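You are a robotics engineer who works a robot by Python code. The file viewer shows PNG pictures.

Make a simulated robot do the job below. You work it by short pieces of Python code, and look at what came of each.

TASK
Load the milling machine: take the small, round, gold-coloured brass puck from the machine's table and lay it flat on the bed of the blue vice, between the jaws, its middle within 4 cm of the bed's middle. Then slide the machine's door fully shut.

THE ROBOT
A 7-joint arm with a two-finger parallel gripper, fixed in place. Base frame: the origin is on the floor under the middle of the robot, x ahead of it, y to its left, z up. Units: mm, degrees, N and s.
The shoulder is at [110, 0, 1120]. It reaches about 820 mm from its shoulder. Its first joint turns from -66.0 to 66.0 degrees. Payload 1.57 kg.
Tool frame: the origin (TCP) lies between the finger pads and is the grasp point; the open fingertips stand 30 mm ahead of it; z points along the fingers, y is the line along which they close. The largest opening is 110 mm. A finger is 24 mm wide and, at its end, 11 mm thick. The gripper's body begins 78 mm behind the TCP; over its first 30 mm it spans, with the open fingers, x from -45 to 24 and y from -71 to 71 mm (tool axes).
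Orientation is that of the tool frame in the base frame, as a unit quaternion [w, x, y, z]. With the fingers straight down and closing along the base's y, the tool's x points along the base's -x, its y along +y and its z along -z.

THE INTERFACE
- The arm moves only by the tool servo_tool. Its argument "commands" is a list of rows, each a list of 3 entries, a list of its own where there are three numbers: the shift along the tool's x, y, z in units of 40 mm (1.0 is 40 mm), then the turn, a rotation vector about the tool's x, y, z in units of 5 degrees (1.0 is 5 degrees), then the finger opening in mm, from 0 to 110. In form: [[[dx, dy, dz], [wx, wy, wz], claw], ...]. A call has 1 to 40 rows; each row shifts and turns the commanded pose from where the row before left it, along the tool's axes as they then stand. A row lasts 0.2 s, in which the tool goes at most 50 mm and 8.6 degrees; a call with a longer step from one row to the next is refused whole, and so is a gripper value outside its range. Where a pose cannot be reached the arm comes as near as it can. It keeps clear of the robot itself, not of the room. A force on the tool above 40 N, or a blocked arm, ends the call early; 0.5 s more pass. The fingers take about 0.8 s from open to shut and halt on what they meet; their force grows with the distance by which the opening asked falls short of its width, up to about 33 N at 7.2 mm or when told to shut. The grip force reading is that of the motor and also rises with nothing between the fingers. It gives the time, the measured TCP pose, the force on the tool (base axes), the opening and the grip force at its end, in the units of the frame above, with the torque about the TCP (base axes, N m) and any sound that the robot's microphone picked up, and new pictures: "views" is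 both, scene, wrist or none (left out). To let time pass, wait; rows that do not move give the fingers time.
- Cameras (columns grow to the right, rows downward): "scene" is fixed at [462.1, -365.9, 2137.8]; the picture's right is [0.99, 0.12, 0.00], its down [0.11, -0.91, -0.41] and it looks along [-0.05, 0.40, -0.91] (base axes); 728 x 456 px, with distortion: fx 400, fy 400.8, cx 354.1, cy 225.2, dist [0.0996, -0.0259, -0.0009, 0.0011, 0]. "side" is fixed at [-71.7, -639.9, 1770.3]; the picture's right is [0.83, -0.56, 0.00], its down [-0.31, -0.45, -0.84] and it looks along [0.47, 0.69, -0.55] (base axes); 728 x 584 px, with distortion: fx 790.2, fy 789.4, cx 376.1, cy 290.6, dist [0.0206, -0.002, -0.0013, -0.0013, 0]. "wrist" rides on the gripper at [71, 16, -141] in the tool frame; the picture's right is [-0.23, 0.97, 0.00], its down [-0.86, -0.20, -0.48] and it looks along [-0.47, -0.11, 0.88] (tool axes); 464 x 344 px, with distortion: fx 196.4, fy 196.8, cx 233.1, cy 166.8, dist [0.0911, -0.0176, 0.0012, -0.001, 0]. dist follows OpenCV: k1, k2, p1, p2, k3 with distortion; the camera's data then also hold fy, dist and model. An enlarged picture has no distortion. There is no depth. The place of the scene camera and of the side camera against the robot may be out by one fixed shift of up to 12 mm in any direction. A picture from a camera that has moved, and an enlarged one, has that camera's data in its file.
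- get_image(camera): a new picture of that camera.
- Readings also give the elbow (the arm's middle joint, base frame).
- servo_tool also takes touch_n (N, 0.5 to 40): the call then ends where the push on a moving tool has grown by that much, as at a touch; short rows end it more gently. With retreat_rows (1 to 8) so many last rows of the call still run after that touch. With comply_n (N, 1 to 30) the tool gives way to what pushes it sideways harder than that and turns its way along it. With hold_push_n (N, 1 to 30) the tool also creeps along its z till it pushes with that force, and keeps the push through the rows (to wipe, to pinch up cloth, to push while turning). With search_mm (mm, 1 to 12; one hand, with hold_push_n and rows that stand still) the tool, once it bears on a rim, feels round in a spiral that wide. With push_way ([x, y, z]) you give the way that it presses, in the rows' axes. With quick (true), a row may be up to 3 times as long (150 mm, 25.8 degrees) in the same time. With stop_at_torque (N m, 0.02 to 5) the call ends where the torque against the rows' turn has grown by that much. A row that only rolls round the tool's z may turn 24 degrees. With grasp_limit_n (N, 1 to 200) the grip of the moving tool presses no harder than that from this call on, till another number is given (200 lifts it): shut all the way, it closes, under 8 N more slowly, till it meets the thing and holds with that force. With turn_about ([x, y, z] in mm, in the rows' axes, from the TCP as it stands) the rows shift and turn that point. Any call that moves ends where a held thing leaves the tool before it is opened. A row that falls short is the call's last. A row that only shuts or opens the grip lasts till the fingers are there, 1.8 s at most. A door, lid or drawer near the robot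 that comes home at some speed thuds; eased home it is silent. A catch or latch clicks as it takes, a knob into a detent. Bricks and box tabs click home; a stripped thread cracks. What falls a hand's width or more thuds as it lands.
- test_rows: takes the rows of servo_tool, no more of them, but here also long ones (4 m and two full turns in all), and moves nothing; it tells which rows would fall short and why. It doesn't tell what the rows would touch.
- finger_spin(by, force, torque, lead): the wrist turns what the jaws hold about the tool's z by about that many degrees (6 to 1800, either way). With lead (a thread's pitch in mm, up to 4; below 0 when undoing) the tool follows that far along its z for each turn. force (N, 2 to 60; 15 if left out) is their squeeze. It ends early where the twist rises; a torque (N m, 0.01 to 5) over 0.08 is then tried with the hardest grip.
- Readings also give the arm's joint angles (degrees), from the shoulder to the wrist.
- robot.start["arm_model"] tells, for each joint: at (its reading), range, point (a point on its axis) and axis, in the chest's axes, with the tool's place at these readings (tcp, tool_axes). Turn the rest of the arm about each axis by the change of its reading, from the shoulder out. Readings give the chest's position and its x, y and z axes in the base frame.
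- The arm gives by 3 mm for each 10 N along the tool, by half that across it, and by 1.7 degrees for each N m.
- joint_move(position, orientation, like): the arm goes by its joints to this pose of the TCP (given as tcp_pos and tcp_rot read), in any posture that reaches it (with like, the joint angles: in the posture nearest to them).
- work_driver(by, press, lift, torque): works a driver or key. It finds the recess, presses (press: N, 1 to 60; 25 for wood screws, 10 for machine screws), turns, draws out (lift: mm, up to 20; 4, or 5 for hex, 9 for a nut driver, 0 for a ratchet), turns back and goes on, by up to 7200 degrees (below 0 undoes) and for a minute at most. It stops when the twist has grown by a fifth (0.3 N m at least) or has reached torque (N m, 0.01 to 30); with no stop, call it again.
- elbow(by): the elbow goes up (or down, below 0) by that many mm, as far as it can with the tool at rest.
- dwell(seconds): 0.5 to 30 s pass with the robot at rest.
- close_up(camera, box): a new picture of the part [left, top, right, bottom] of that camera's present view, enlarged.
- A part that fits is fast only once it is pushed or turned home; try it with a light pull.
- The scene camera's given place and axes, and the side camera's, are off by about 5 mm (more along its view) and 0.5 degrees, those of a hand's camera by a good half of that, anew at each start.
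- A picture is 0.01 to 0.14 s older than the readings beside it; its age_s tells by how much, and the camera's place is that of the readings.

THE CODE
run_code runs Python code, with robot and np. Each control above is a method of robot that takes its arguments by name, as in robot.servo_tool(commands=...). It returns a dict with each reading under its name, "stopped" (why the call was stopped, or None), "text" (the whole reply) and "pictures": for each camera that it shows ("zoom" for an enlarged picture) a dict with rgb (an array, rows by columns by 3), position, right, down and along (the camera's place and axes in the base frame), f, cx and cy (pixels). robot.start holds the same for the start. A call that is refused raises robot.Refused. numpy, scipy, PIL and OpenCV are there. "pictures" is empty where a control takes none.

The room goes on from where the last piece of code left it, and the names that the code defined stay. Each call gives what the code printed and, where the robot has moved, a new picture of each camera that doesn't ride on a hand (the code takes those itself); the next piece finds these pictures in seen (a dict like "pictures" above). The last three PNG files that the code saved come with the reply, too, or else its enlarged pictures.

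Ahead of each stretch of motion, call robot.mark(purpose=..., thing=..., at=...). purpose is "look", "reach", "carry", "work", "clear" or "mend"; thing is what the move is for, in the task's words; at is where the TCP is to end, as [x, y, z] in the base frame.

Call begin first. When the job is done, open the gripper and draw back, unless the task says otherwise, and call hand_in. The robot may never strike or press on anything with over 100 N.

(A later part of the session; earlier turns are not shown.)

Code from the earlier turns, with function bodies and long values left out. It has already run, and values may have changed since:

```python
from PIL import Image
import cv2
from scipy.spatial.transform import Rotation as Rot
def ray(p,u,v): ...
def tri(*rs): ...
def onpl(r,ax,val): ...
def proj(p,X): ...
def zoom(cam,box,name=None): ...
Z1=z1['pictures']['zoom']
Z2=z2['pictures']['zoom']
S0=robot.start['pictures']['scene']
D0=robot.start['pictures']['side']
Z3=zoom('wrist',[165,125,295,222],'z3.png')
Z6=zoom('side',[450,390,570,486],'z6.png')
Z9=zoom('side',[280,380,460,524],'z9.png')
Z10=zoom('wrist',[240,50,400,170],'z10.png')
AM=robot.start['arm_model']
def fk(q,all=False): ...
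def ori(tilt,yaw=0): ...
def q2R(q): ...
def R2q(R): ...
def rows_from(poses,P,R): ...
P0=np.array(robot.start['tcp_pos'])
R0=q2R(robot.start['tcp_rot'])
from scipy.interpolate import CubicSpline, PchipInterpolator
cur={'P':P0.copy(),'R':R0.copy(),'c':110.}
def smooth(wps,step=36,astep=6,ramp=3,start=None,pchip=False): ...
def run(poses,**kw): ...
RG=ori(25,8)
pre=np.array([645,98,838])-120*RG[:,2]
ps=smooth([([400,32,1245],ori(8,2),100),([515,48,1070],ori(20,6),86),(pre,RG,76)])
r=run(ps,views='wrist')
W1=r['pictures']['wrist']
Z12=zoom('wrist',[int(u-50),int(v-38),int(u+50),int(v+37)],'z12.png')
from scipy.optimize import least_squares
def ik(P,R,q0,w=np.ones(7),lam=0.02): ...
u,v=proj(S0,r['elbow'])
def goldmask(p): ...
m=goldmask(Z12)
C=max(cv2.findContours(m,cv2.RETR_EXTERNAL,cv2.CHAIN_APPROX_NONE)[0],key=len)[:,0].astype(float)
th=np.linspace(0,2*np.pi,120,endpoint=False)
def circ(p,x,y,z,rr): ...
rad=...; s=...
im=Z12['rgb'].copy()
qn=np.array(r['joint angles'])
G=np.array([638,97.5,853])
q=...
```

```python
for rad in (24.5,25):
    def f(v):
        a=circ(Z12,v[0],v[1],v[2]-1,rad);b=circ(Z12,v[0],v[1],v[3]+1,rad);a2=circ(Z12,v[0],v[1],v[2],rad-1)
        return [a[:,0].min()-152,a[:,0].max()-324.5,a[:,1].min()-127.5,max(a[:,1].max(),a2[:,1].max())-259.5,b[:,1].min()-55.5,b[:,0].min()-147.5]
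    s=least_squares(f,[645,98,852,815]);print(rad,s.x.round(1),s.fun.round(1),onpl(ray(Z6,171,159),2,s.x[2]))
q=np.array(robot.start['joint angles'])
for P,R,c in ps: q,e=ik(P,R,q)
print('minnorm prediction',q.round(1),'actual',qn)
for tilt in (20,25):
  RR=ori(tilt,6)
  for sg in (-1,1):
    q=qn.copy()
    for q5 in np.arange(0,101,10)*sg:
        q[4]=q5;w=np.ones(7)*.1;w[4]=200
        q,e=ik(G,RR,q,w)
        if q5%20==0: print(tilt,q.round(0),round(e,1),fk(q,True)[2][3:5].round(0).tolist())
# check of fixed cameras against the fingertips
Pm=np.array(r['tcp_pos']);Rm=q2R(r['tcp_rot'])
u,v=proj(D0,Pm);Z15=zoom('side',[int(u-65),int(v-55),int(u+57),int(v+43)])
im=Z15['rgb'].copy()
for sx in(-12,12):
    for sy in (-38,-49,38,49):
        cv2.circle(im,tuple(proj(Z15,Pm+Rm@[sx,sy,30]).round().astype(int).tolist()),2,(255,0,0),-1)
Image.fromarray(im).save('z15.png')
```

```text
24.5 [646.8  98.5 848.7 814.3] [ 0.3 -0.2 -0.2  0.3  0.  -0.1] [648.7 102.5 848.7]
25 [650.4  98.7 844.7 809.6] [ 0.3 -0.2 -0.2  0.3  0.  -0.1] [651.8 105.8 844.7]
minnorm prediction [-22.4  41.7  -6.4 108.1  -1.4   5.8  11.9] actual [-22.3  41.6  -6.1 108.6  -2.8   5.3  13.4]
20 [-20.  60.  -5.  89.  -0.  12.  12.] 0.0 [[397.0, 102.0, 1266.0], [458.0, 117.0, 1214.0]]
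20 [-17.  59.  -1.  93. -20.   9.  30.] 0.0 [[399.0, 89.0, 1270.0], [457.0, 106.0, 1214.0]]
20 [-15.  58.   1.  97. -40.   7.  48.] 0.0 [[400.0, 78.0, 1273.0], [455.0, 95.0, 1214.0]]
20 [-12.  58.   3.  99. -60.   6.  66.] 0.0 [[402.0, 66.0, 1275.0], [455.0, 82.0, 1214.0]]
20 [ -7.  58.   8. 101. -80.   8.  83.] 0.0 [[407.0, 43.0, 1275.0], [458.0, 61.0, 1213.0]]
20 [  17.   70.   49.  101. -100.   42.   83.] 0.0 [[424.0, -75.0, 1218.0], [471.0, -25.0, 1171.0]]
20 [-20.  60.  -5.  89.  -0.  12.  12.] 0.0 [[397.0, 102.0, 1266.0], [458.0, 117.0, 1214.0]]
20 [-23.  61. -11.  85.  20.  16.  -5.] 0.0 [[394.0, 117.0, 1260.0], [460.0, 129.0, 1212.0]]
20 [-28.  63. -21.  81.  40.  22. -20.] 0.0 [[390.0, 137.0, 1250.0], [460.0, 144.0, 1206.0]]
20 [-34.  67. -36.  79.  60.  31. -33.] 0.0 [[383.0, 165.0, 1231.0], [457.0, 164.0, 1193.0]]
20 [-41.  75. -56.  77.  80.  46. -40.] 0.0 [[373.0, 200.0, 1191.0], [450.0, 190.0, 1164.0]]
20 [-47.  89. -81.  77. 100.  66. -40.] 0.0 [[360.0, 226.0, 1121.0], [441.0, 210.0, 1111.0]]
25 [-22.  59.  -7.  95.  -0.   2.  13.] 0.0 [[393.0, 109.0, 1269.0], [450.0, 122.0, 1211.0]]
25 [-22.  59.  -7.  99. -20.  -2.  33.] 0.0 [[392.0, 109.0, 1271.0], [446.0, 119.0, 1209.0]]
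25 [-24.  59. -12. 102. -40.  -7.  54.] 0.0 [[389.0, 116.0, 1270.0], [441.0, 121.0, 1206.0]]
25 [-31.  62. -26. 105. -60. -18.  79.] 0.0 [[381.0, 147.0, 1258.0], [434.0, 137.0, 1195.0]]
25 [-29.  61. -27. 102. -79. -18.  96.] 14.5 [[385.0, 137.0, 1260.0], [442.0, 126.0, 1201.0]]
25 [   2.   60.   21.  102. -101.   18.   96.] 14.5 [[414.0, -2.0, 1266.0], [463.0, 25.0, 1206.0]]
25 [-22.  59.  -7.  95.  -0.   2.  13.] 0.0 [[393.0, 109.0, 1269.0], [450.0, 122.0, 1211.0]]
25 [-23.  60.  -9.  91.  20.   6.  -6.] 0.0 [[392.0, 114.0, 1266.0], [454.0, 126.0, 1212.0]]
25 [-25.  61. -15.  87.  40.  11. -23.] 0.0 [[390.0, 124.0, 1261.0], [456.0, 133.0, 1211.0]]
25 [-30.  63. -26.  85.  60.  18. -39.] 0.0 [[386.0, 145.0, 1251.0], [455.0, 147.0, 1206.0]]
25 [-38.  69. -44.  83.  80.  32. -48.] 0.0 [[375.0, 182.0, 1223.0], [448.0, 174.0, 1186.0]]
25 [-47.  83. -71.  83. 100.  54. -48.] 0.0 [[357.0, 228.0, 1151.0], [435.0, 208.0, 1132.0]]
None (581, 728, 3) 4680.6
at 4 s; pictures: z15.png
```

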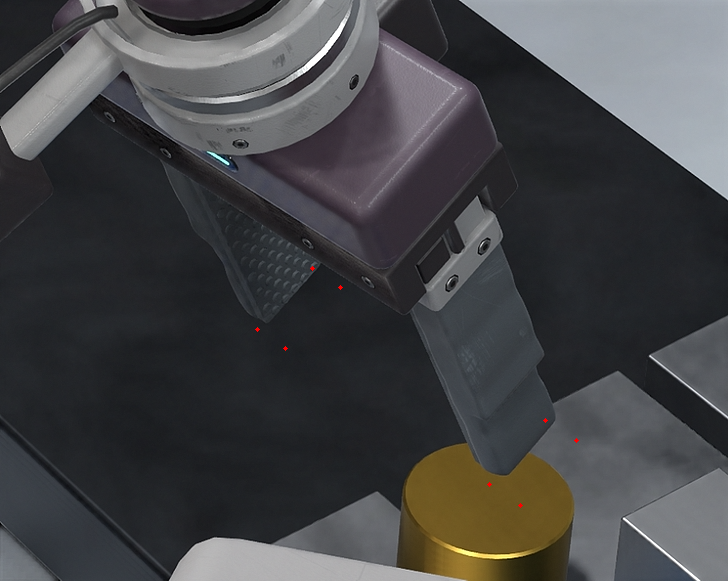

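```python
def rs(p,u,v):  # side camera, corrected against the fingertips
    k=p['f']/4680.6;return ray(p,u+18*k,v+27*k)
print('puck top',tri(rs(Z6,171,159),ray(Z12,238.5,195)))
print('slot',tri(ray(Z12,384,111),rs(Z6,56,151)),tri(ray(Z12,369,316),rs(Z6,303,28)))
print('near jaw',tri(rs(Z1,196,217),ray(Z3,274,197)),tri(rs(Z1,237,197),ray(Z3,278,226)))
print('far jaw',tri(rs(Z1,580,275),ray(Z2,451,302)),tri(rs(Z1,592,236),ray(Z2,461,303)))
for zt in (890,895,900):
    print(zt,[onpl(rs(Z1,*a),2,zt).tolist() for a in [(237,197),(413,336),(402,103),(592,236)]])
    x=onpl(rs(Z1,592,236),2,zt)[0];print('  bed',onpl(rs(Z1,580,275),0,x),onpl(rs(Z1,396,143),0,x))
print('door edge',tri(rs(Z9,315,302),ray(Z10,78,166)))
RG=ori(20,5)
PK=np.array([650.5,98.7,827.5]);G=PK-20*RG[:,2];print('G',G, 'lowest tip',(G+RG@[12,0,30])[2])
pre2=G-62*RG[:,2]
q=qn.copy()
for q5 in np.arange(0,-71,-10):
    q[4]=q5;w=np.ones(7)*.1;w[4]=200;q,e=ik(pre2,RG,q,w)
qpre=q.copy();print(pre2,qpre.round(1),e)
for t in np.linspace(0,1,6):
    T,RR,pts=fk(qn+(qpre-qn)*t,True);print(T.round(0),RR[:,2].round(2),RR[:,1].round(2),pts[3:5].round(0).tolist())
RP=ori(20,-3)
pl=[(G,RG,76)]
sim=smooth(pl,start=(pre2,RG,76))+smooth([(G+[0,-2,85],RG,0),([700,20,950],ori(20,1),0),([746,-52,925],RP,0),([746,-52,890],RP,0)],start=(G,RG,0),pchip=True)
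for P,R,c in sim:
    q,e=ik(P,R,q);print(P.round(0),q.round(0),round(e,1),fk(q,True)[2][3:5].round(0).tolist())
```

```text
puck top (array([653.4,  98.9, 838.7]), [0.1, 0.1])
slot (array([656.3, 149.4, 803.1]), [1.0, 1.0]) (array([751.8, 147.6, 806.9]), [1.9, 1.9])
near jaw (array([636.9,  29. , 894.3]), [2.0, 2.0]) (array([670.1,  25.9, 897.1]), [1.5, 1.5])
far jaw (array([ 850.7, -126.8,  846. ]), [2.7, 2.7]) (array([ 849.5, -131.4,  884.7]), [5.3, 5.3])
890 [[674.1, 30.9, 890.0], [676.4, -125.1, 890.0], [841.4, 37.5, 890.0], [841.6, -129.8, 890.0]]
  bed [ 841.6 -128.8  853.8] [841.6  36.3 853.1]
895 [[669.9, 27.1, 895.0], [672.2, -128.0, 895.0], [836.3, 33.6, 895.0], [836.4, -132.7, 895.0]]
  bed [ 836.4 -131.7  859. ] [836.4  32.4 858.4]
900 [[665.7, 23.3, 900.0], [667.9, -131.0, 900.0], [831.1, 29.8, 900.0], [831.2, -135.6, 900.0]]
  bed [ 831.2 -134.6  864.3] [831.2  28.6 863.6]
door edge (array([433.8, 149. , 828. ]), [3.7, 3.7])
G [643.68562693  98.10381961 846.29385242] lowest tip 813.998832072233
[622.56107042  96.25566039 904.5547949 ] [ -4.   50.1  15.2 105.4 -70.   14.9  73.7] 4.175016153467445e-05
[594.  92. 946.] [ 0.42  0.06 -0.91] [-0.14  0.99  0.  ] [[336.0, 90.0, 1354.0], [397.0, 105.0, 1300.0]]
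[595.  92. 933.] [ 0.37  0.06 -0.93] [-0.14  0.99  0.01] [[347.0, 80.0, 1346.0], [406.0, 97.0, 1291.0]]
[599.  92. 923.] [ 0.34  0.05 -0.94] [-0.13  0.99  0.  ] [[358.0, 68.0, 1339.0], [415.0, 87.0, 1283.0]]
[604.  92. 914.] [ 0.32  0.04 -0.95] [-0.12  0.99 -0.  ] [[367.0, 55.0, 1331.0], [423.0, 76.0, 1274.0]]
[612.  93. 908.] [ 0.32  0.03 -0.95] [-0.11  0.99 -0.  ] [[376.0, 41.0, 1324.0], [430.0, 64.0, 1266.0]]
[623.  96. 905.] [ 0.34  0.03 -0.94] [-0.09  1.   -0.  ] [[384.0, 27.0, 1316.0], [437.0, 52.0, 1259.0]]
[625.  96. 898.] [ -5.  51.  14. 105. -71.  14.  74.] 0.0 [[387.0, 29.0, 1311.0], [440.0, 54.0, 1253.0]]
[630.  97. 885.] [ -6.  53.  12. 103. -72.  12.  76.] 0.0 [[393.0, 35.0, 1301.0], [446.0, 57.0, 1242.0]]
[637.  97. 866.] [ -7.  56.   9. 101. -74.  10.  78.] 0.0 [[402.0, 43.0, 1285.0], [454.0, 62.0, 1224.0]]
[641.  98. 853.] [ -8.  58.   8.  99. -74.   9.  79.] 0.0 [[407.0, 47.0, 1273.0], [459.0, 66.0, 1212.0]]
[644.  98. 846.] [ -9.  60.   7.  98. -75.   8.  79.] 0.0 [[410.0, 49.0, 1267.0], [462.0, 67.0, 1206.0]]
[644.  98. 858.] [ -7.  58.  11.  99. -73.  12.  76.] 0.0 [[407.0, 40.0, 1275.0], [460.0, 61.0, 1215.0]]
[644.  98. 880.] [ -3.  56.  16.  99. -69.  16.  71.] 0.0 [[402.0, 26.0, 1288.0], [456.0, 52.0, 1232.0]]
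[644.  97. 908.] [ -0.  53.  22.  99. -65.  22.  66.] 0.0 [[393.0, 12.0, 1303.0], [450.0, 43.0, 1252.0]]
[644.  96. 931.] [  2.  51.  27.  98. -62.  26.  62.] 0.0 [[386.0, 3.0, 1314.0], [445.0, 37.0, 1268.0]]
[655.  80. 941.] [  5.  51.  30.  95. -59.  30.  57.] 0.0 [[387.0, -12.0, 1312.0], [450.0, 22.0, 1271.0]]
[680.  47. 948.] [ 10.  54.  34.  87. -56.  35.  49.] 0.0 [[395.0, -34.0, 1298.0], [463.0, -3.0, 1265.0]]
[703.  16. 950.] [ 13.  58.  37.  79. -54.  40.  42.] 0.0 [[402.0, -51.0, 1281.0], [476.0, -25.0, 1255.0]]
[726. -19. 944.] [ 15.  63.  39.  69. -53.  44.  36.] 0.0 [[412.0, -65.0, 1256.0], [490.0, -45.0, 1237.0]]
[743. -48. 932.] [ 16.  68.  41.  59. -53.  48.  31.] 0.0 [[421.0, -72.0, 1228.0], [502.0, -60.0, 1214.0]]
[746. -52. 918.] [ 16.  70.  41.  58. -53.  47.  31.] 0.0 [[425.0, -73.0, 1217.0], [505.0, -61.0, 1203.0]]
[746. -52. 900.] [ 16.  71.  40.  58. -54.  45.  31.] 0.0 [[428.0, -73.0, 1208.0], [507.0, -61.0, 1190.0]]
[746. -52. 890.] [ 16.  72.  39.  58. -55.  44.  32.] 0.0 [[429.0, -73.0, 1202.0], [508.0, -61.0, 1183.0]]
at 4 s; pictures: none, as the robot has not moved
```

```python
PK=np.array([651.5,98.7,826.5]);G=PK-20*RG[:,2];pre2=G-62*RG[:,2]
q=qpre.copy();q[4]=-62;w=np.ones(7)*.1;w[4]=200;qpre,e=ik(pre2,RG,q,w);print(qpre.round(1),e)
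robot.mark(purpose='reach',thing='brass puck',at=G.round(1).tolist())
r=robot.joint_move(position=pre2.tolist(),orientation=[float(x) for x in R2q(RG)],like=qpre.tolist())
print(r['text'])
cur.update(P=pre2.copy(),R=RG)
W2=robot.get_image(camera='wrist')['pictures']['wrist'];Image.fromarray(W2['rgb']).resize((928,688),Image.LANCZOS).save('w2.png')
u,v=proj(W2,PK)
Z16=zoom('wrist',[int(u-50),int(v-38),int(u+50),int(v+37)],'z16.png')
im=Z16['rgb'].copy()
for z in (843.7,810.6): cv2.polylines(im,[circ(Z16,650.4,98.7,z,25).round().astype(np.int32)],True,(255,0,0),1)
Image.fromarray(im).save('fit.png')
```

```text
[ -7.4  50.   11.  104.4 -62.   12.7  67.5] 2.6770578794145573e-05
time: 5.6
tcp_pos: [623.3, 96.4, 903.1]
tcp_rot: [0.172, -0.044, 0.984, 0.005]
wrist_force: [-0.3, -1.2, -0.1]
moment: [-0.05, 0.03, 0.0]
width: 76.0
finger_force: 0.0
joint angles: [-7.7, 50.1, 11.0, 104.0, -60.7, 13.2, 66.3]
elbow: [382.2, 44.3, 1314.2]
chest position: [110.0, 0.3, 1120.1]
chest axes: [[1.0, 0.0, 0.0], [0.0, 1.0, 0.0], [0.0, 0.0, 1.0]]
z16.png (348, 464, 3) 916.8
at 6 s; pictures: scene, side, w2.png, z16.png, fit.png
```

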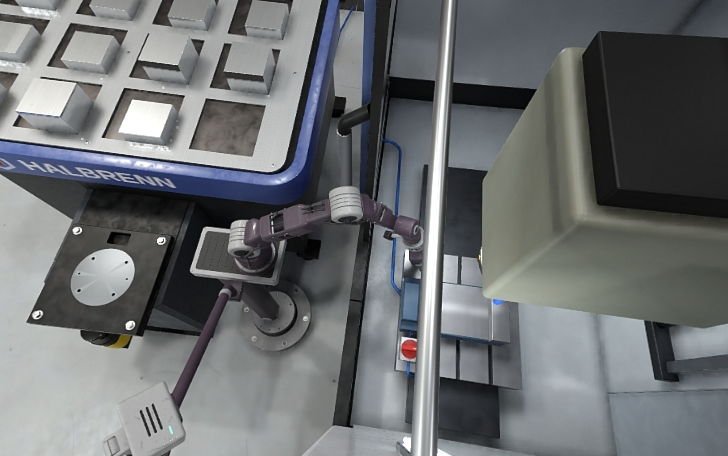

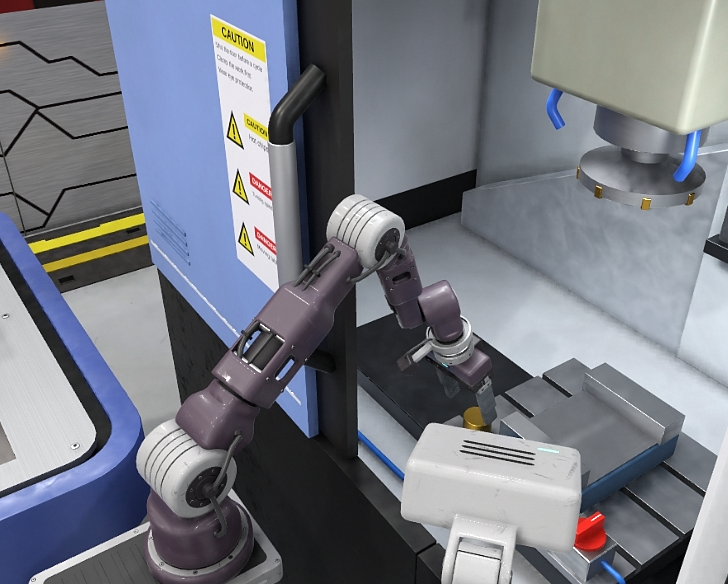

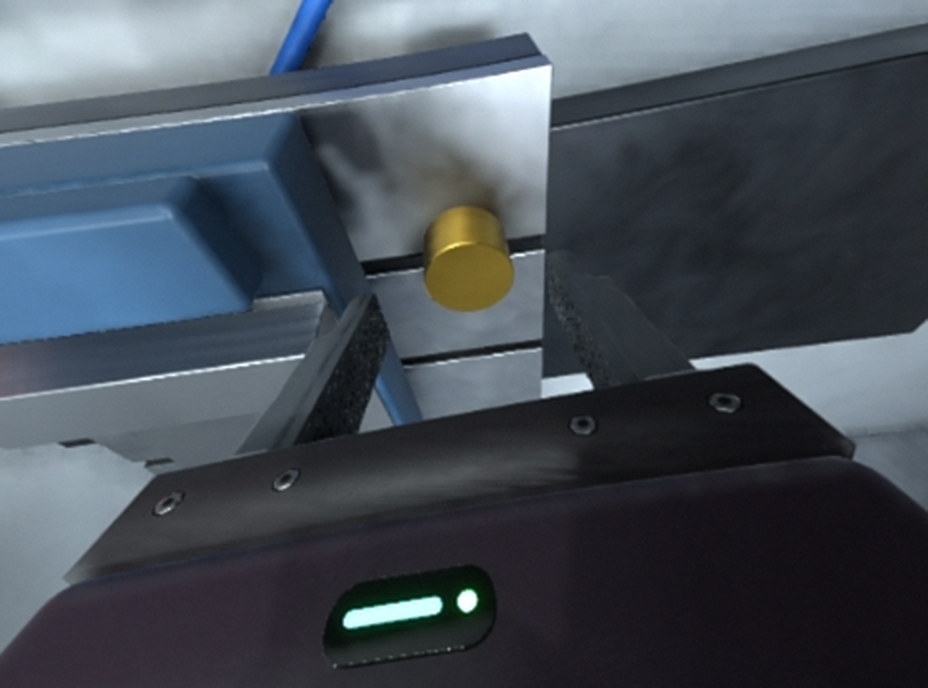

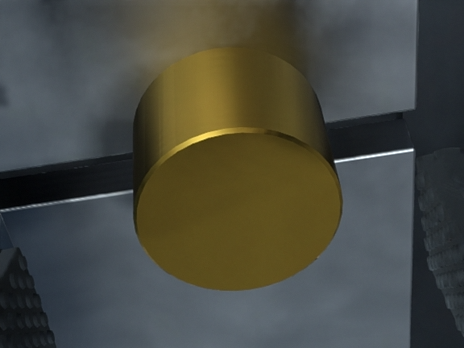

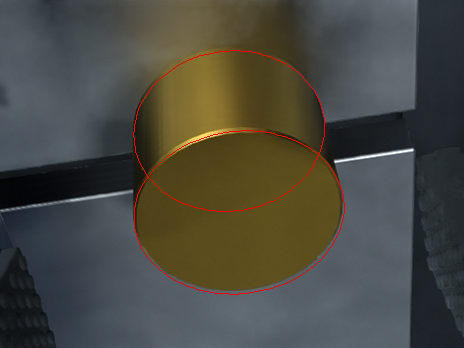

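```python
G=np.array([643.5,98.0,846.0])
robot.mark(purpose='reach',thing='brass puck',at=G.tolist())
ps=smooth([(G,RG,76)],step=20,ramp=2)+[(G,RG,0)]
r=run(ps,views='wrist')
W3=r['pictures']['wrist'];Image.fromarray(W3['rgb']).resize((928,688),Image.LANCZOS).save('w3.png')
```

```text
time: 8.5
tcp_pos: [643.0, 98.4, 845.8]
tcp_rot: [0.172, -0.043, 0.984, 0.007]
wrist_force: [-1.1, 0.3, -1.0]
moment: [-0.11, -0.06, 0.0]
width: 49.0
finger_force: 32.8
joint angles: [-11.6, 59.6, 4.2, 97.2, -61.4, 7.4, 68.2]
elbow: [406.9, 62.8, 1269.1]
joints allow a turn about the tool's z of: [200.0, -260.0]
chest position: [110.0, 0.3, 1120.1]
chest axes: [[1.0, 0.0, 0.0], [0.0, 1.0, 0.0], [0.0, 0.0, 1.0]]
cmd [643.5  98.  846. ] ang err [-0.07  0.17 -0.01]
at 9 s; pictures: scene, side, w3.png
```

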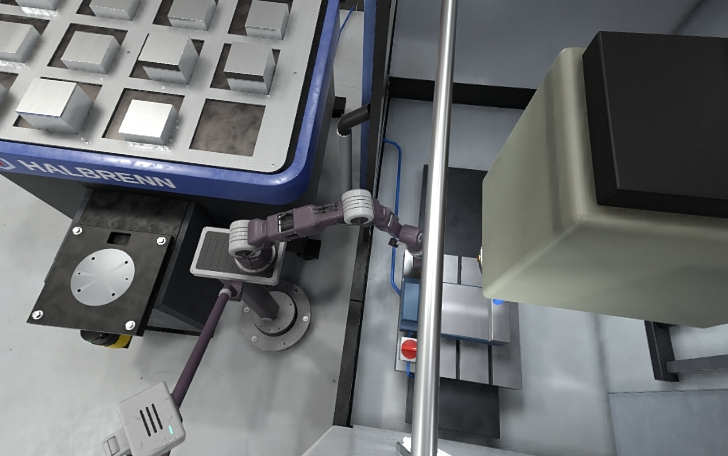

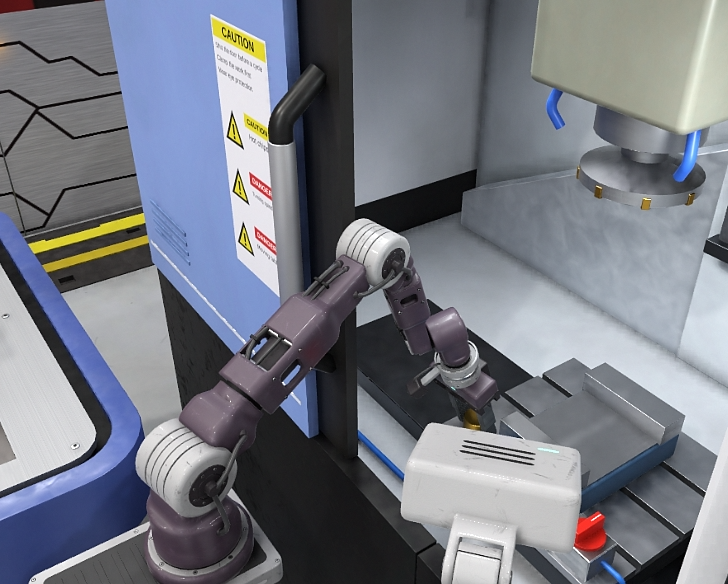

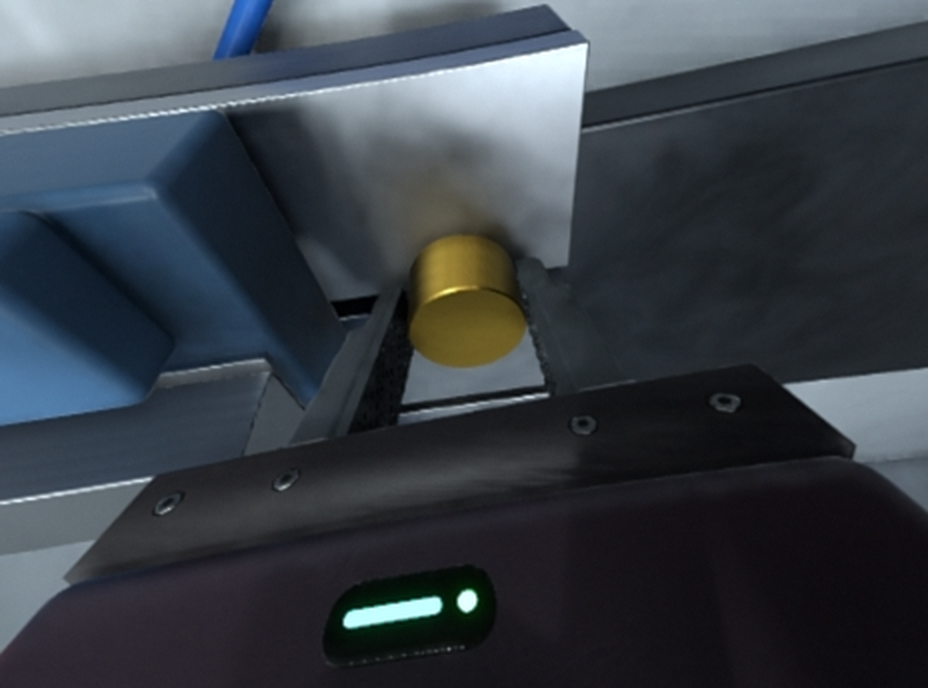

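```python
RP=ori(20,0)
PL=np.array([751,-47,890.])
ps=smooth([(G+[3,0,78],RG,0),([688,52,960],ori(20,3),0),([742,-33,945],RP,0),(PL+[0,0,17],RP,0)],step=28,pchip=True)
for P,_,_ in ps: print(P.round(0),end=' ')
t=robot.test_rows(commands=rows_from(ps+[(PL-[0,0,12],RP,0)],cur['P'],cur['R']))['text'];print(t)
assert 'every row' in t
robot.mark(purpose='carry',thing='brass puck',at=PL.tolist())
r=run(ps,views='wrist')
W4=r['pictures']['wrist'];Image.fromarray(W4['rgb']).resize((928,688),Image.LANCZOS).save('w4.png')
Z17=zoom('side',[470,320,710,512],'z17.png')
```

```text
[644.  98. 854.] [644.  98. 870.] [644.  98. 892.] [646.  98. 916.] [651.  95. 934.] [667.  77. 951.] [686.  54. 960.] [702.  32. 959.] [718.   7. 956.] [732. -17. 951.] [742. -34. 945.] [748. -42. 930.] [750. -46. 915.] [751. -47. 907.] every row is in reach
time: 11.7
tcp_pos: [752.0, -47.1, 905.7]
tcp_rot: [0.173, -0.001, 0.985, 0.001]
wrist_force: [-0.1, -0.4, -6.3]
moment: [-0.02, 0.07, 0.0]
width: 49.0
finger_force: 33.2
joint angles: [14.4, 71.8, 38.7, 53.9, -49.4, 46.8, 24.0]
elbow: [429.2, -66.2, 1204.6]
joints allow a turn about the tool's z of: [170.0, -200.0]
chest position: [110.1, 0.3, 1120.1]
chest axes: [[1.0, 0.0, -0.0001], [0.0, 1.0, 0.0], [0.0001, 0.0, 1.0]]
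cmd [751. -47. 907.] ang err [0.09 0.08 0.13]
z17.png (581, 728, 3) 2391.5
at 12 s; pictures: scene, side, w4.png, z17.png
```

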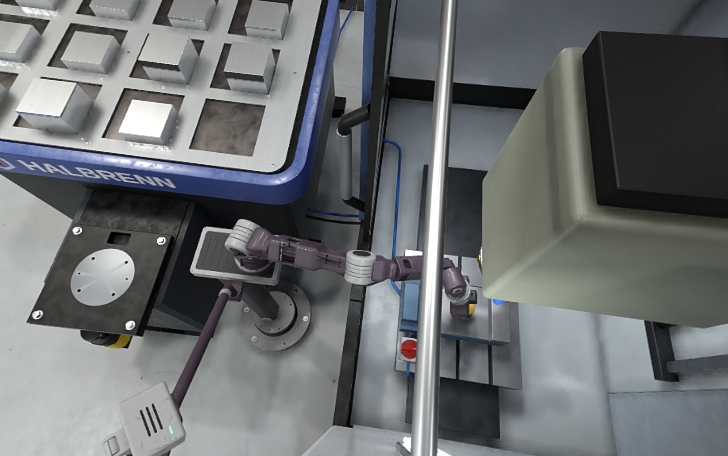

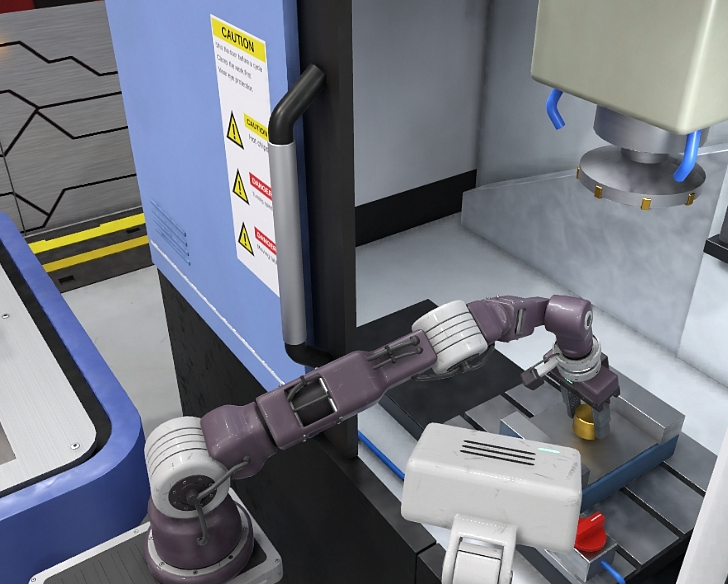

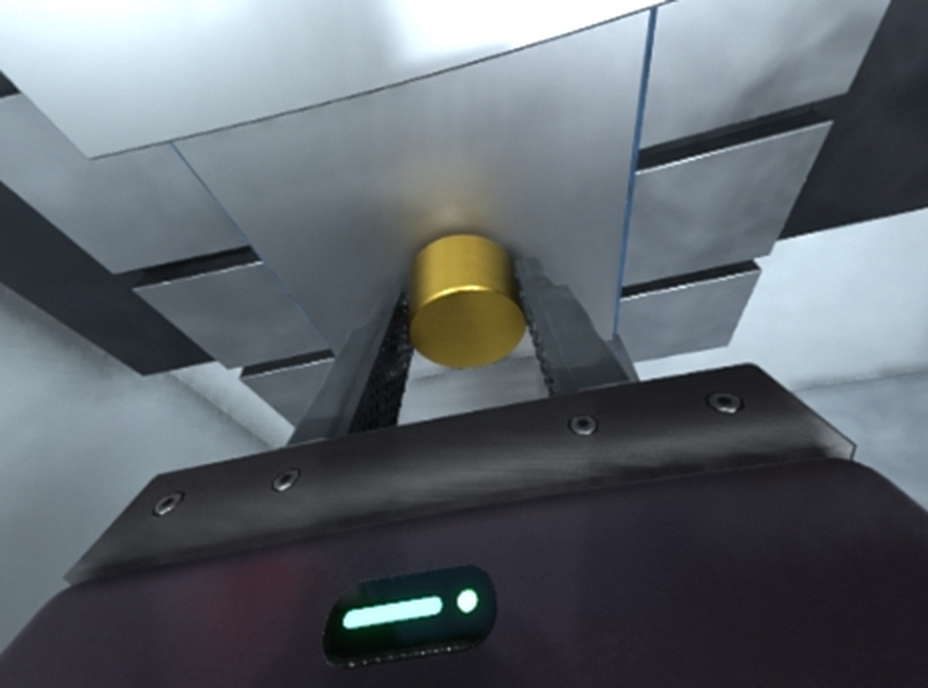

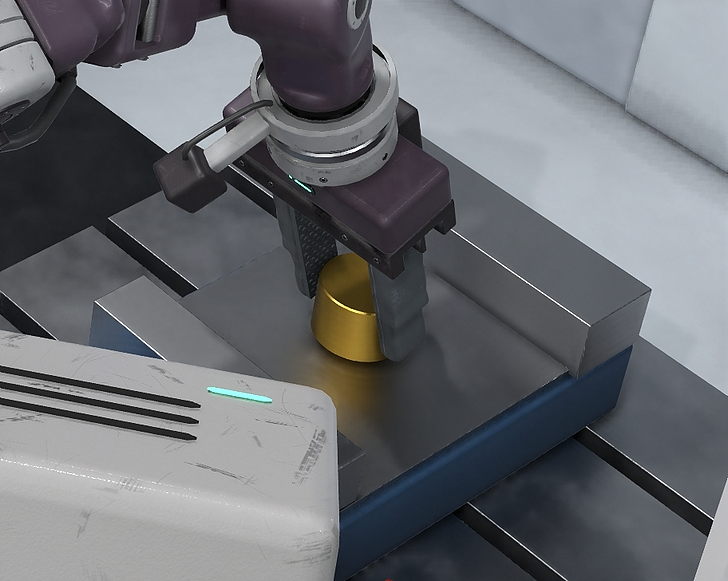

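```python
print('jaw corner',tri(ray(W4,91/2,158/2),rs(Z1,413,336)))
print('bed corner',tri(ray(W4,613/2,339/2),rs(Z1,396,143)))
robot.mark(purpose='carry',thing='brass puck',at=PL.tolist())
ps=[(cur['P']-[0,0,3*(i+1)],RP,0) for i in range(11)]
r=run(ps,touch_n=4,views='wrist')
Z18=zoom('side',[520,370,660,482],'z18.png')
```

```text
jaw corner (array([ 668. , -130.1,  898.6]), [1.0, 1.0])
bed corner (array([831. ,  28.5, 864.8]), [0.8, 0.8])
time: 13.0
tcp_pos: [750.1, -46.8, 899.8]
tcp_rot: [0.173, -0.001, 0.985, 0.001]
wrist_force: [0.4, -0.3, -5.7]
moment: [0.0, 0.07, -0.03]
width: 49.0
finger_force: 32.8
joint angles: [14.4, 72.0, 38.2, 54.4, -49.4, 46.1, 24.3]
elbow: [430.3, -66.2, 1202.7]
joints allow a turn about the tool's z of: [170.0, -200.0]
chest position: [110.1, 0.3, 1120.1]
chest axes: [[1.0, 0.0, -0.0001], [0.0, 1.0, 0.0], [0.0001, 0.0, 1.0]]
stopped in row 4: the force on the tool changed by as much as was asked; the commanded pose now lies on the row's line, as far along as the tool got
cmd [750.1 -46.8 899.8] ang err [0. 0. 0.]
z18.png (581, 728, 3) 4098.9
at 13 s; pictures: scene, side, z18.png
```

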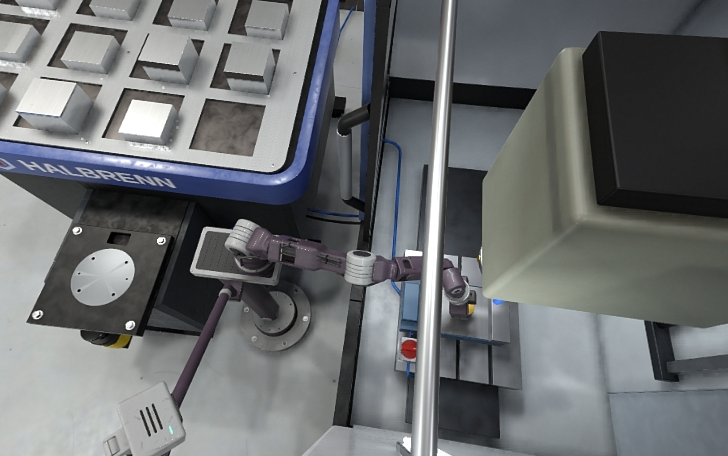

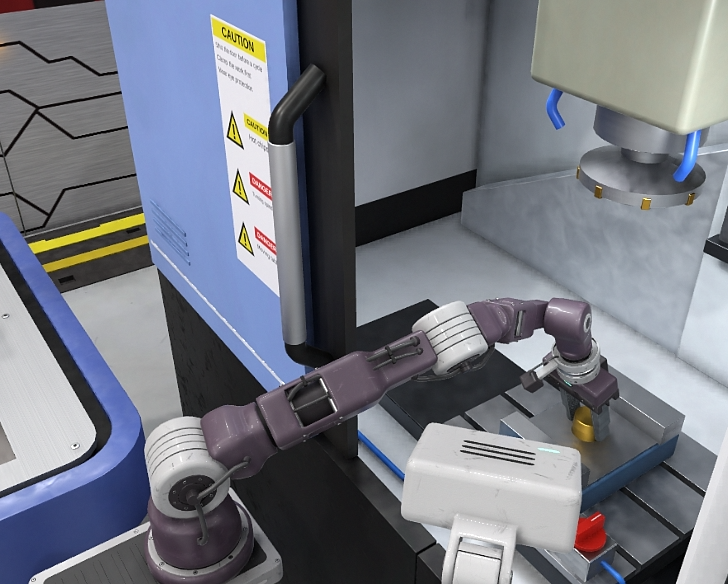

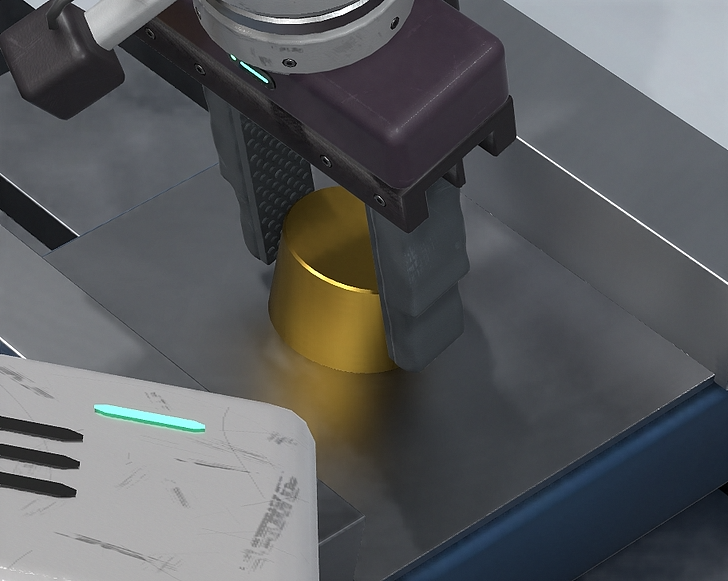

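```python
Z19=zoom('side',[230,50,380,390],'z19.png')
Z20=zoom('scene',[300,95,400,225],'z20.png')
Z21=zoom('scene',[80,270,280,456],'z21.png')
def bear(rr): return np.degrees(np.arctan2(rr[1][1],rr[1][0]))
print([bear(ray(Z10,*a)).round(2) for a in [(195,96),(463,191),(330,143),(157,138),(463,338),(300,231)]])
```

```text
z19.png (581, 728, 3) 1352.1
z20.png (453, 728, 3) 1412.6
z21.png (453, 728, 3) 1004.5
[np.float64(59.07), np.float64(59.34), np.float64(59.38), np.float64(45.63), np.float64(46.5), np.float64(46.3)]
at 13 s; pictures: z19.png, z20.png, z21.png
```

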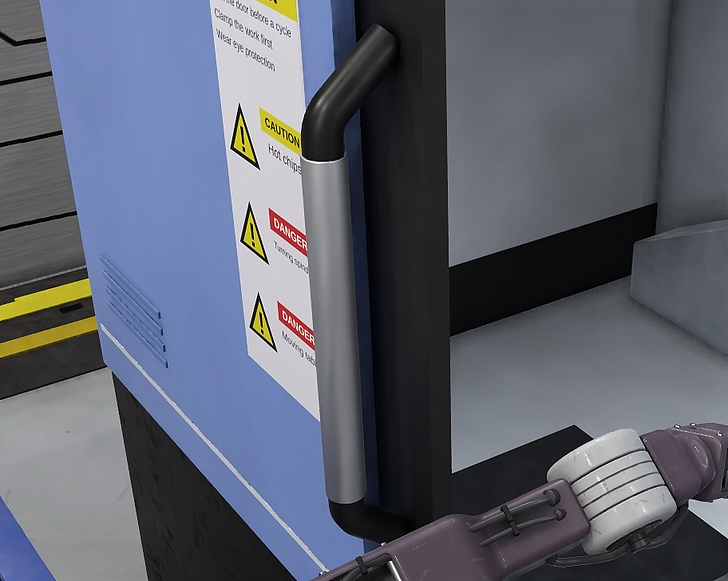

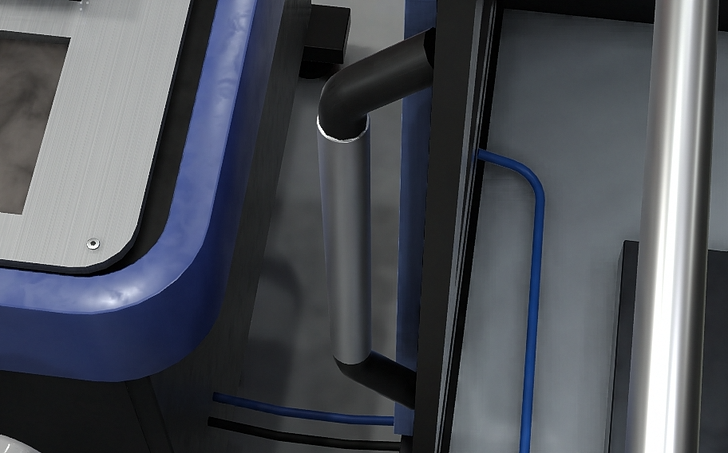

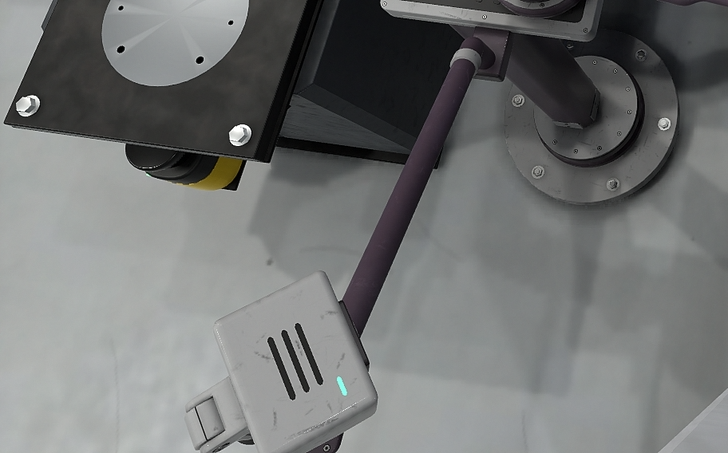

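```python
print('top',tri(rs(Z19,324,153),ray(Z20,343,122)),'bottom',tri(rs(Z19,345,495),ray(Z20,352,349)))
print('side bearing',[onpl(rs(Z19,*a),0,363.5) for a in [(324,153),(345,495)]])
print('foot on door',onpl(rs(Z19,385,45),1,206),onpl(ray(Z20,433,48),1,206))
def atdepth(p,u,v,D):
    o,d=ray(p,u,v);return o+d*D/(d@p['along'])
M0=atdepth(Z21,460,75,1200);M1=atdepth(Z21,360,310,837);M2=M1+(M1-M0)*0.3
print(M0.round(),M1.round(),M2.round())
print('box',[onpl(ray(Z21,*a),2,1450).tolist() for a in [(215,322),(322,270),(378,405)]])
print('base plate',[onpl(ray(S0,*a),2,1000).tolist() for a in [(203,228),(287,237),(278,286),(191,274)]])
mast=np.linspace(M0,M2,40)
def armpts(q):
    T,RR,p=fk(q,True)
    a5=p[4]+(p[4]-p[3])*0
    L=[(np.linspace(p[1],p[3],8),45),(np.linspace(p[3],p[4],3),45),(np.linspace(p[4],p[5],5),50),(np.linspace(p[5],T-RR[:,2]*100,5),45),(np.array([T+RR@[75,16,-150]]),28),(np.array([T+RR@[x,y,-93] for x in(-35,14) for y in(-61,61)]),15)]
    return np.vstack([a for a,b in L]),np.concatenate([[b]*len(a) for a,b in L])
def clear(q):
    A,rd=armpts(q)
    dm=(np.linalg.norm(A[:,None]-mast[None],axis=2).min(1)-rd-15).min()
    lo=np.array([100,-480,1280]);hi=np.array([220,-355,1465])
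    db=(np.linalg.norm(A-np.clip(A,lo,hi),axis=1)-rd).min()
    dd=(395-A[:,0]-rd).min()
    B=A[16:];ds=(np.linalg.norm(B[:,None]-np.vstack([A[:6],[[110,0,1060]]])[None],axis=2).min(1)-rd[16:]-55).min()
    return dm,db,dd,ds
rg=np.array(AM['range']);H=np.array([363.5,206])
qn=np.array(r['joint angles'])
def plan(tilt,z,y0,y1):
    RH=ori(tilt,y0);B=np.array([*H,z]);GH=B-12*RH[:,2];fw=np.array([np.cos(np.radians(y0)),np.sin(np.radians(y0)),0])
    ap=smooth([(cur['P']-70*RP[:,2],RP,76),([540,-25,1060],ori(28,0),76),([345,35,z-5],ori(tilt-8,y0*.5),72),([295,125,z+8],ori(tilt-2,y0*.9),70),(GH-62*fw,RH,70)],step=40,pchip=True)
    sl=[]
    for t in np.linspace(0,1,16):
        RR=ori(tilt,y0+(y1-y0)*t);sl.append((B-[0,580*t,0]-12*RR[:,2],RR,35))
    return ap,sl
import itertools
for tilt,z,(y0,y1) in itertools.product((45,55),(1120,1200,1280),((0,0),(20,-40),(0,-35),(-15,-15))):
    ap,sl=plan(tilt,z,y0,y1);q=qn.copy();E=0;Q=[];C=[];S=[]
    for P,R,c in ap: q,e=ik(P,R,q);E=max(E,e);Q.append(q);S.append(clear(q)[3])
    for P,R,c in sl: q,e=ik(P,R,q);E=max(E,e);Q.append(q);C.append(clear(q))
    Q=np.array(Q);print(tilt,z,y0,y1,'err',round(E,1),'clr',np.min(C,0).round(),round(min(S)),'lim',np.minimum(Q-rg[:,0],rg[:,1]-Q).min(0).round(),'dq',np.abs(np.diff(Q,axis=0)).max().round())
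```

```text
top (array([ 367.8,  206.6, 1375.7]), [1.2, 1.2]) bottom (array([ 367.8,  209.5, 1055.3]), [1.6, 1.6])
side bearing [array([ 363.5,  200.5, 1379.5]), array([ 363.5,  204.2, 1061.3])]
foot on door [ 422.4  206.  1448.4] [ 425.4  206.  1456.2]
[  40. -128.  952.] [ 107. -388. 1231.] [ 127. -466. 1315.]
box [[104.1, -400.4, 1450.0], [161.5, -362.5, 1450.0], [219.2, -433.2, 1450.0]]
base plate [[-58.1, 70.6, 1000.0], [201.2, 72.2, 1000.0], [204.7, -81.8, 1000.0], [-51.9, -75.5, 1000.0]]
45 1120 0 0 err 0.1 clr [ 26. -50.  66.  19.] 22 lim [ 0. 16. 78.  0. 98. 49. 67.] dq 43.0
45 1120 20 -40 err 0.1 clr [122.  39.  15.  15.] -3 lim [ 0. 21. 90.  0. 86. 58. 88.] dq 30.0
45 1120 0 -35 err 0.1 clr [108.  26.  22.  26.] 22 lim [  1.  16.  78.   0. 101.  65.  92.] dq 43.0
45 1120 -15 -15 err 0.1 clr [ 56. -23.  48.  27.] 38 lim [  0.  14.  72.   0. 100.  58.  76.] dq 50.0
45 1200 0 0 err 0.0 clr [ 54. -50.  66.  62.] 65 lim [  8.  35.  62.   9. 115.  61. 126.] dq 22.0
45 1200 20 -40 err 0.0 clr [124.  28.  15.  62.] 51 lim [ 38.  41.  91.  10. 115.  68. 125.] dq 25.0
45 1200 0 -35 err 0.0 clr [121.  22.  22.  68.] 65 lim [ 30.  35.  78.   8. 115.  68. 115.] dq 22.0
45 1200 -15 -15 err 0.0 clr [ 83. -25.  49.  69.] 75 lim [ 14.  34.  61.   7. 115.  57. 116.] dq 19.0
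45 1280 0 0 err 0.0 clr [ 81. -50.  66.  99.] 97 lim [  3.  36.  55.  16. 115.  46. 124.] dq 21.0
45 1280 20 -40 err 0.0 clr [137.  25.  15.  99.] 89 lim [ 28.  41.  98.  16. 115.  54. 126.] dq 23.0
45 1280 0 -35 err 0.0 clr [132.  22.  22. 103.] 97 lim [ 26.  36.  87.  16. 115.  51. 125.] dq 21.0
45 1280 -15 -15 err 0.0 clr [115. -25.  49. 104.] 104 lim [ 17.  34.  79.  16. 109.  36. 102.] dq 20.0
55 1120 0 0 err 29.9 clr [ -6. -39.  64.  21.] -5 lim [ 0.  0. 76.  0. 83. 41. 45.] dq 86.0
55 1120 20 -40 err 29.9 clr [105.  54.  28.  21.] -11 lim [ 0. 11. 90.  0. 64. 42. 45.] dq 86.0
55 1120 0 -35 err 28.1 clr [89. 45. 36. 31.] -5 lim [ 0.  0. 76.  0. 64. 42. 45.] dq 86.0
55 1120 -15 -15 err 27.9 clr [ 29. -12.  48.  30.] 15 lim [ 0.  0. 77.  0. 74. 54. 46.] dq 72.0
55 1200 0 0 err 0.0 clr [ 30. -50.  78.  44.] 54 lim [ 14.  32.  68.   0. 115.  68. 120.] dq 20.0
55 1200 20 -40 err 0.0 clr [118.  30.  28.  45.] 40 lim [ 26.  37.  61.   0. 115.  68. 125.] dq 25.0
55 1200 0 -35 err 0.0 clr [114.  22.  36.  51.] 54 lim [ 26.  32.  62.   0. 115.  68. 120.] dq 20.0
55 1200 -15 -15 err 0.0 clr [ 70. -26.  64.  50.] 66 lim [ 21.  32.  65.   0. 115.  65. 102.] dq 20.0
55 1280 0 0 err 0.0 clr [ 63. -50.  78.  92.] 93 lim [ 11.  30.  73.  15. 115.  57. 125.] dq 22.0
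55 1280 20 -40 err 0.0 clr [130.  17.  28.  91.] 83 lim [ 39.  36. 101.  15. 115.  67. 125.] dq 26.0
55 1280 0 -35 err 0.0 clr [124.  16.  36.  97.] 93 lim [ 31.  30.  75.  15. 115.  62. 125.] dq 22.0
55 1280 -15 -15 err 0.0 clr [ 98. -26.  64.  97.] 100 lim [ 21.  28.  73.  14. 115.  50. 123.] dq 20.0
at 13 s; pictures: none, as the robot has not moved
```

```python
H=np.array([365,206.]);TI=52;ZH=1235;Y0=12;Y1=-40
RH=ori(TI,Y0);B=np.array([*H,ZH]);GH=B-10*RH[:,2];fw=np.array([np.cos(np.radians(Y0)),np.sin(np.radians(Y0)),0])
ap=smooth([(cur['P']+[-28,0,62],RP,74),([580,-25,1085],ori(28,0),74),([400,25,1195],ori(42,4),72),([318,105,1238],ori(49,9),70),(GH-60*fw+[0,0,8],RH,70)],step=36,pchip=True,start=(cur['P'],cur['R'],74))
q=qn.copy()
for P,R,c in ap:
    q,e=ik(P,R,q);A,rd=armpts(q)
    F=np.array([P+R@[x,y,z] for x in(-12,12) for y in(-50,-36,36,50) for z in (30,0,-40)])
    A=np.vstack([A,F]);rd=np.r_[rd,np.zeros(len(F))]
    dh=(np.linalg.norm(A[:,:2]-H,axis=1)-rd-18).min()
    dd=(np.linalg.norm(A[:,:2]-np.clip(A[:,:2],[412,147],[440,900]),axis=1)-rd).min()
    print(P.round(),q.round(),round(e,1),fk(q,True)[2][3].round(),round(dh),round(dd),round(clear(q)[3]))
sl=[]
for t in np.linspace(0,1,12):
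    RR=ori(TI,Y0+(Y1-Y0)*t);sl.append((B-[0,580*t,0]-10*RR[:,2],RR,35))
    q,e=ik(sl[-1][0],RR,q);print(sl[-1][0].round(),q.round(),round(e,1),fk(q,True)[2][3].round(),np.round(clear(q)))
print(len(ap),robot.test_rows(commands=rows_from(ap+sl,cur['P'],cur['R']))['text'])
```

```text
[747. -47. 908.] [ 15.  70.  38.  57. -49.  46.  25.] 0.0 [ 428.  -67. 1213.] 192 161 234
[741. -47. 925.] [ 16.  67.  38.  60. -49.  45.  26.] 0.0 [ 422.  -69. 1229.] 194 164 231
[730. -47. 948.] [ 17.  63.  38.  65. -48.  45.  27.] 0.0 [ 411.  -73. 1253.] 198 163 227
[712. -46. 975.] [ 18.  57.  38.  72. -46.  44.  29.] 0.0 [ 395.  -77. 1284.] 203 161 220
[ 690.  -44. 1000.] [ 20.  51.  37.  80. -45.  41.  31.] 0.0 [ 373.  -79. 1316.] 208 159 210
[ 664.  -41. 1023.] [ 22.  44.  36.  90. -44.  37.  34.] 0.0 [ 347.  -77. 1348.] 202 151 198
[ 636.  -36. 1045.] [ 23.  37.  36.  99. -44.  32.  37.] 0.0 [ 317.  -70. 1377.] 190 142 185
[ 608.  -30. 1065.] [ 24.  30.  35. 107. -43.  27.  39.] 0.0 [ 285.  -61. 1402.] 179 132 172
[ 580.  -25. 1085.] [ 25.  23.  36. 114. -41.  24.  39.] 0.0 [ 252.  -50. 1422.] 168 124 161
[ 552.  -20. 1104.] [ 28.  16.  38. 120. -37.  21.  38.] 0.0 [ 217.  -38. 1438.] 158 103 150
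[ 523.  -14. 1123.] [ 32.   9.  42. 125. -30.  19.  33.] 0.0 [ 179.  -22. 1450.] 151 87 140
[ 493.   -7. 1142.] [ 33.   1.  42. 127. -14.  19.  19.] 0.0 [ 139.    2. 1456.] 133 79 130
[4.640e+02 1.000e+00 1.159e+03] [ 27.  -7.  34. 129.   1.  20.   6.] 0.0 [  99.   23. 1457.] 116 71 121
[ 435.   10. 1175.] [ 20. -15.  28. 132.   7.  22.   0.] 0.0 [  57.   34. 1452.] 105 63 106
[ 408.   21. 1190.] [ 16. -22.  25. 134.  11.  25.  -1.] 0.0 [  16.   40. 1442.] 93 65 92
[ 382.   35. 1205.] [ 14. -29.  25. 135.  13.  29.  -1.] 0.0 [ -22.   44. 1427.] 83 60 80
[ 355.   56. 1219.] [ 12. -36.  26. 135.  14.  33.   1.] 0.0 [ -60.   48. 1408.] 77 50 72
[ 332.   81. 1231.] [ 11. -41.  29. 134.  16.  37.   4.] 0.0 [ -89.   51. 1388.] 54 58 71
[ 317.  108. 1239.] [ 11. -45.  34. 132.  18.  39.   7.] 0.0 [-106.   57. 1373.] 33 71 77
[ 307.  139. 1244.] [ 12. -48.  39. 130.  20.  41.  10.] 0.0 [-116.   66. 1362.] 21 79 88
[ 301.  164. 1248.] [ 14. -49.  44. 127.  21.  41.  13.] 0.0 [-119.   76. 1356.] 23 75 98
[ 299.  183. 1249.] [ 15. -49.  47. 125.  22.  42.  15.] 0.0 [-119.   84. 1353.] 29 73 106
[ 299.  192. 1249.] [ 16. -50.  49. 124.  23.  42.  16.] 0.0 [-119.   88. 1352.] 34 73 110
[ 357.  204. 1241.] [ 26. -41.  58. 123.  23.  32.  14.] 0.0 [ -67.  113. 1384.] [158. 345.  61. 123.]
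[ 357.  152. 1241.] [ 24. -42.  49. 127.  21.  32.  11.] 0.0 [ -74.  104. 1383.] [158. 345.  66. 113.]
[ 357.  100. 1241.] [ 22. -42.  40. 131.  19.  32.   8.] 0.0 [ -77.   97. 1384.] [158. 344.  72.  94.]
[ 357.   48. 1241.] [ 22. -41.  32. 134.  17.  31.   5.] 0.0 [ -75.   91. 1388.] [158. 334.  72.  80.]
[ 357.   -4. 1241.] [ 23. -40.  23. 136.  14.  30.   1.] 0.0 [ -67.   85. 1394.] [158. 289.  67.  73.]
[ 357.  -56. 1241.] [ 23. -37.  14. 136.  11.  28.  -3.] 0.0 [ -54.   78. 1405.] [158. 245.  61.  74.]
[ 357. -108. 1241.] [ 24. -33.   6. 135.   9.  26.  -7.] 0.0 [ -36.   67. 1417.] [158. 200.  55.  83.]
[ 358. -160. 1241.] [ 23. -28.  -3. 133.   7.  24. -11.] 0.0 [ -14.   52. 1430.] [158. 155.  49.  99.]
[ 358. -212. 1241.] [ 21. -22. -12. 129.   7.  22. -14.] 0.0 [  11.   33. 1441.] [158. 113.  42. 119.]
[ 358. -265. 1241.] [ 17. -16. -23. 124.   9.  21. -19.] 0.0 [  39.   12. 1450.] [158.  73.  35. 127.]
[ 359. -317. 1241.] [ 10.  -9. -37. 116.  17.  22. -28.] 0.0 [  75.  -10. 1456.] [143.  36.  28. 137.]
[ 359. -369. 1241.] [ 20.   2. -41. 105.  37.  28. -46.] 0.0 [ 134.  -27. 1456.] [124.  22.  21. 148.]
23 every row is in reach
at 13 s; pictures: scene, side
```

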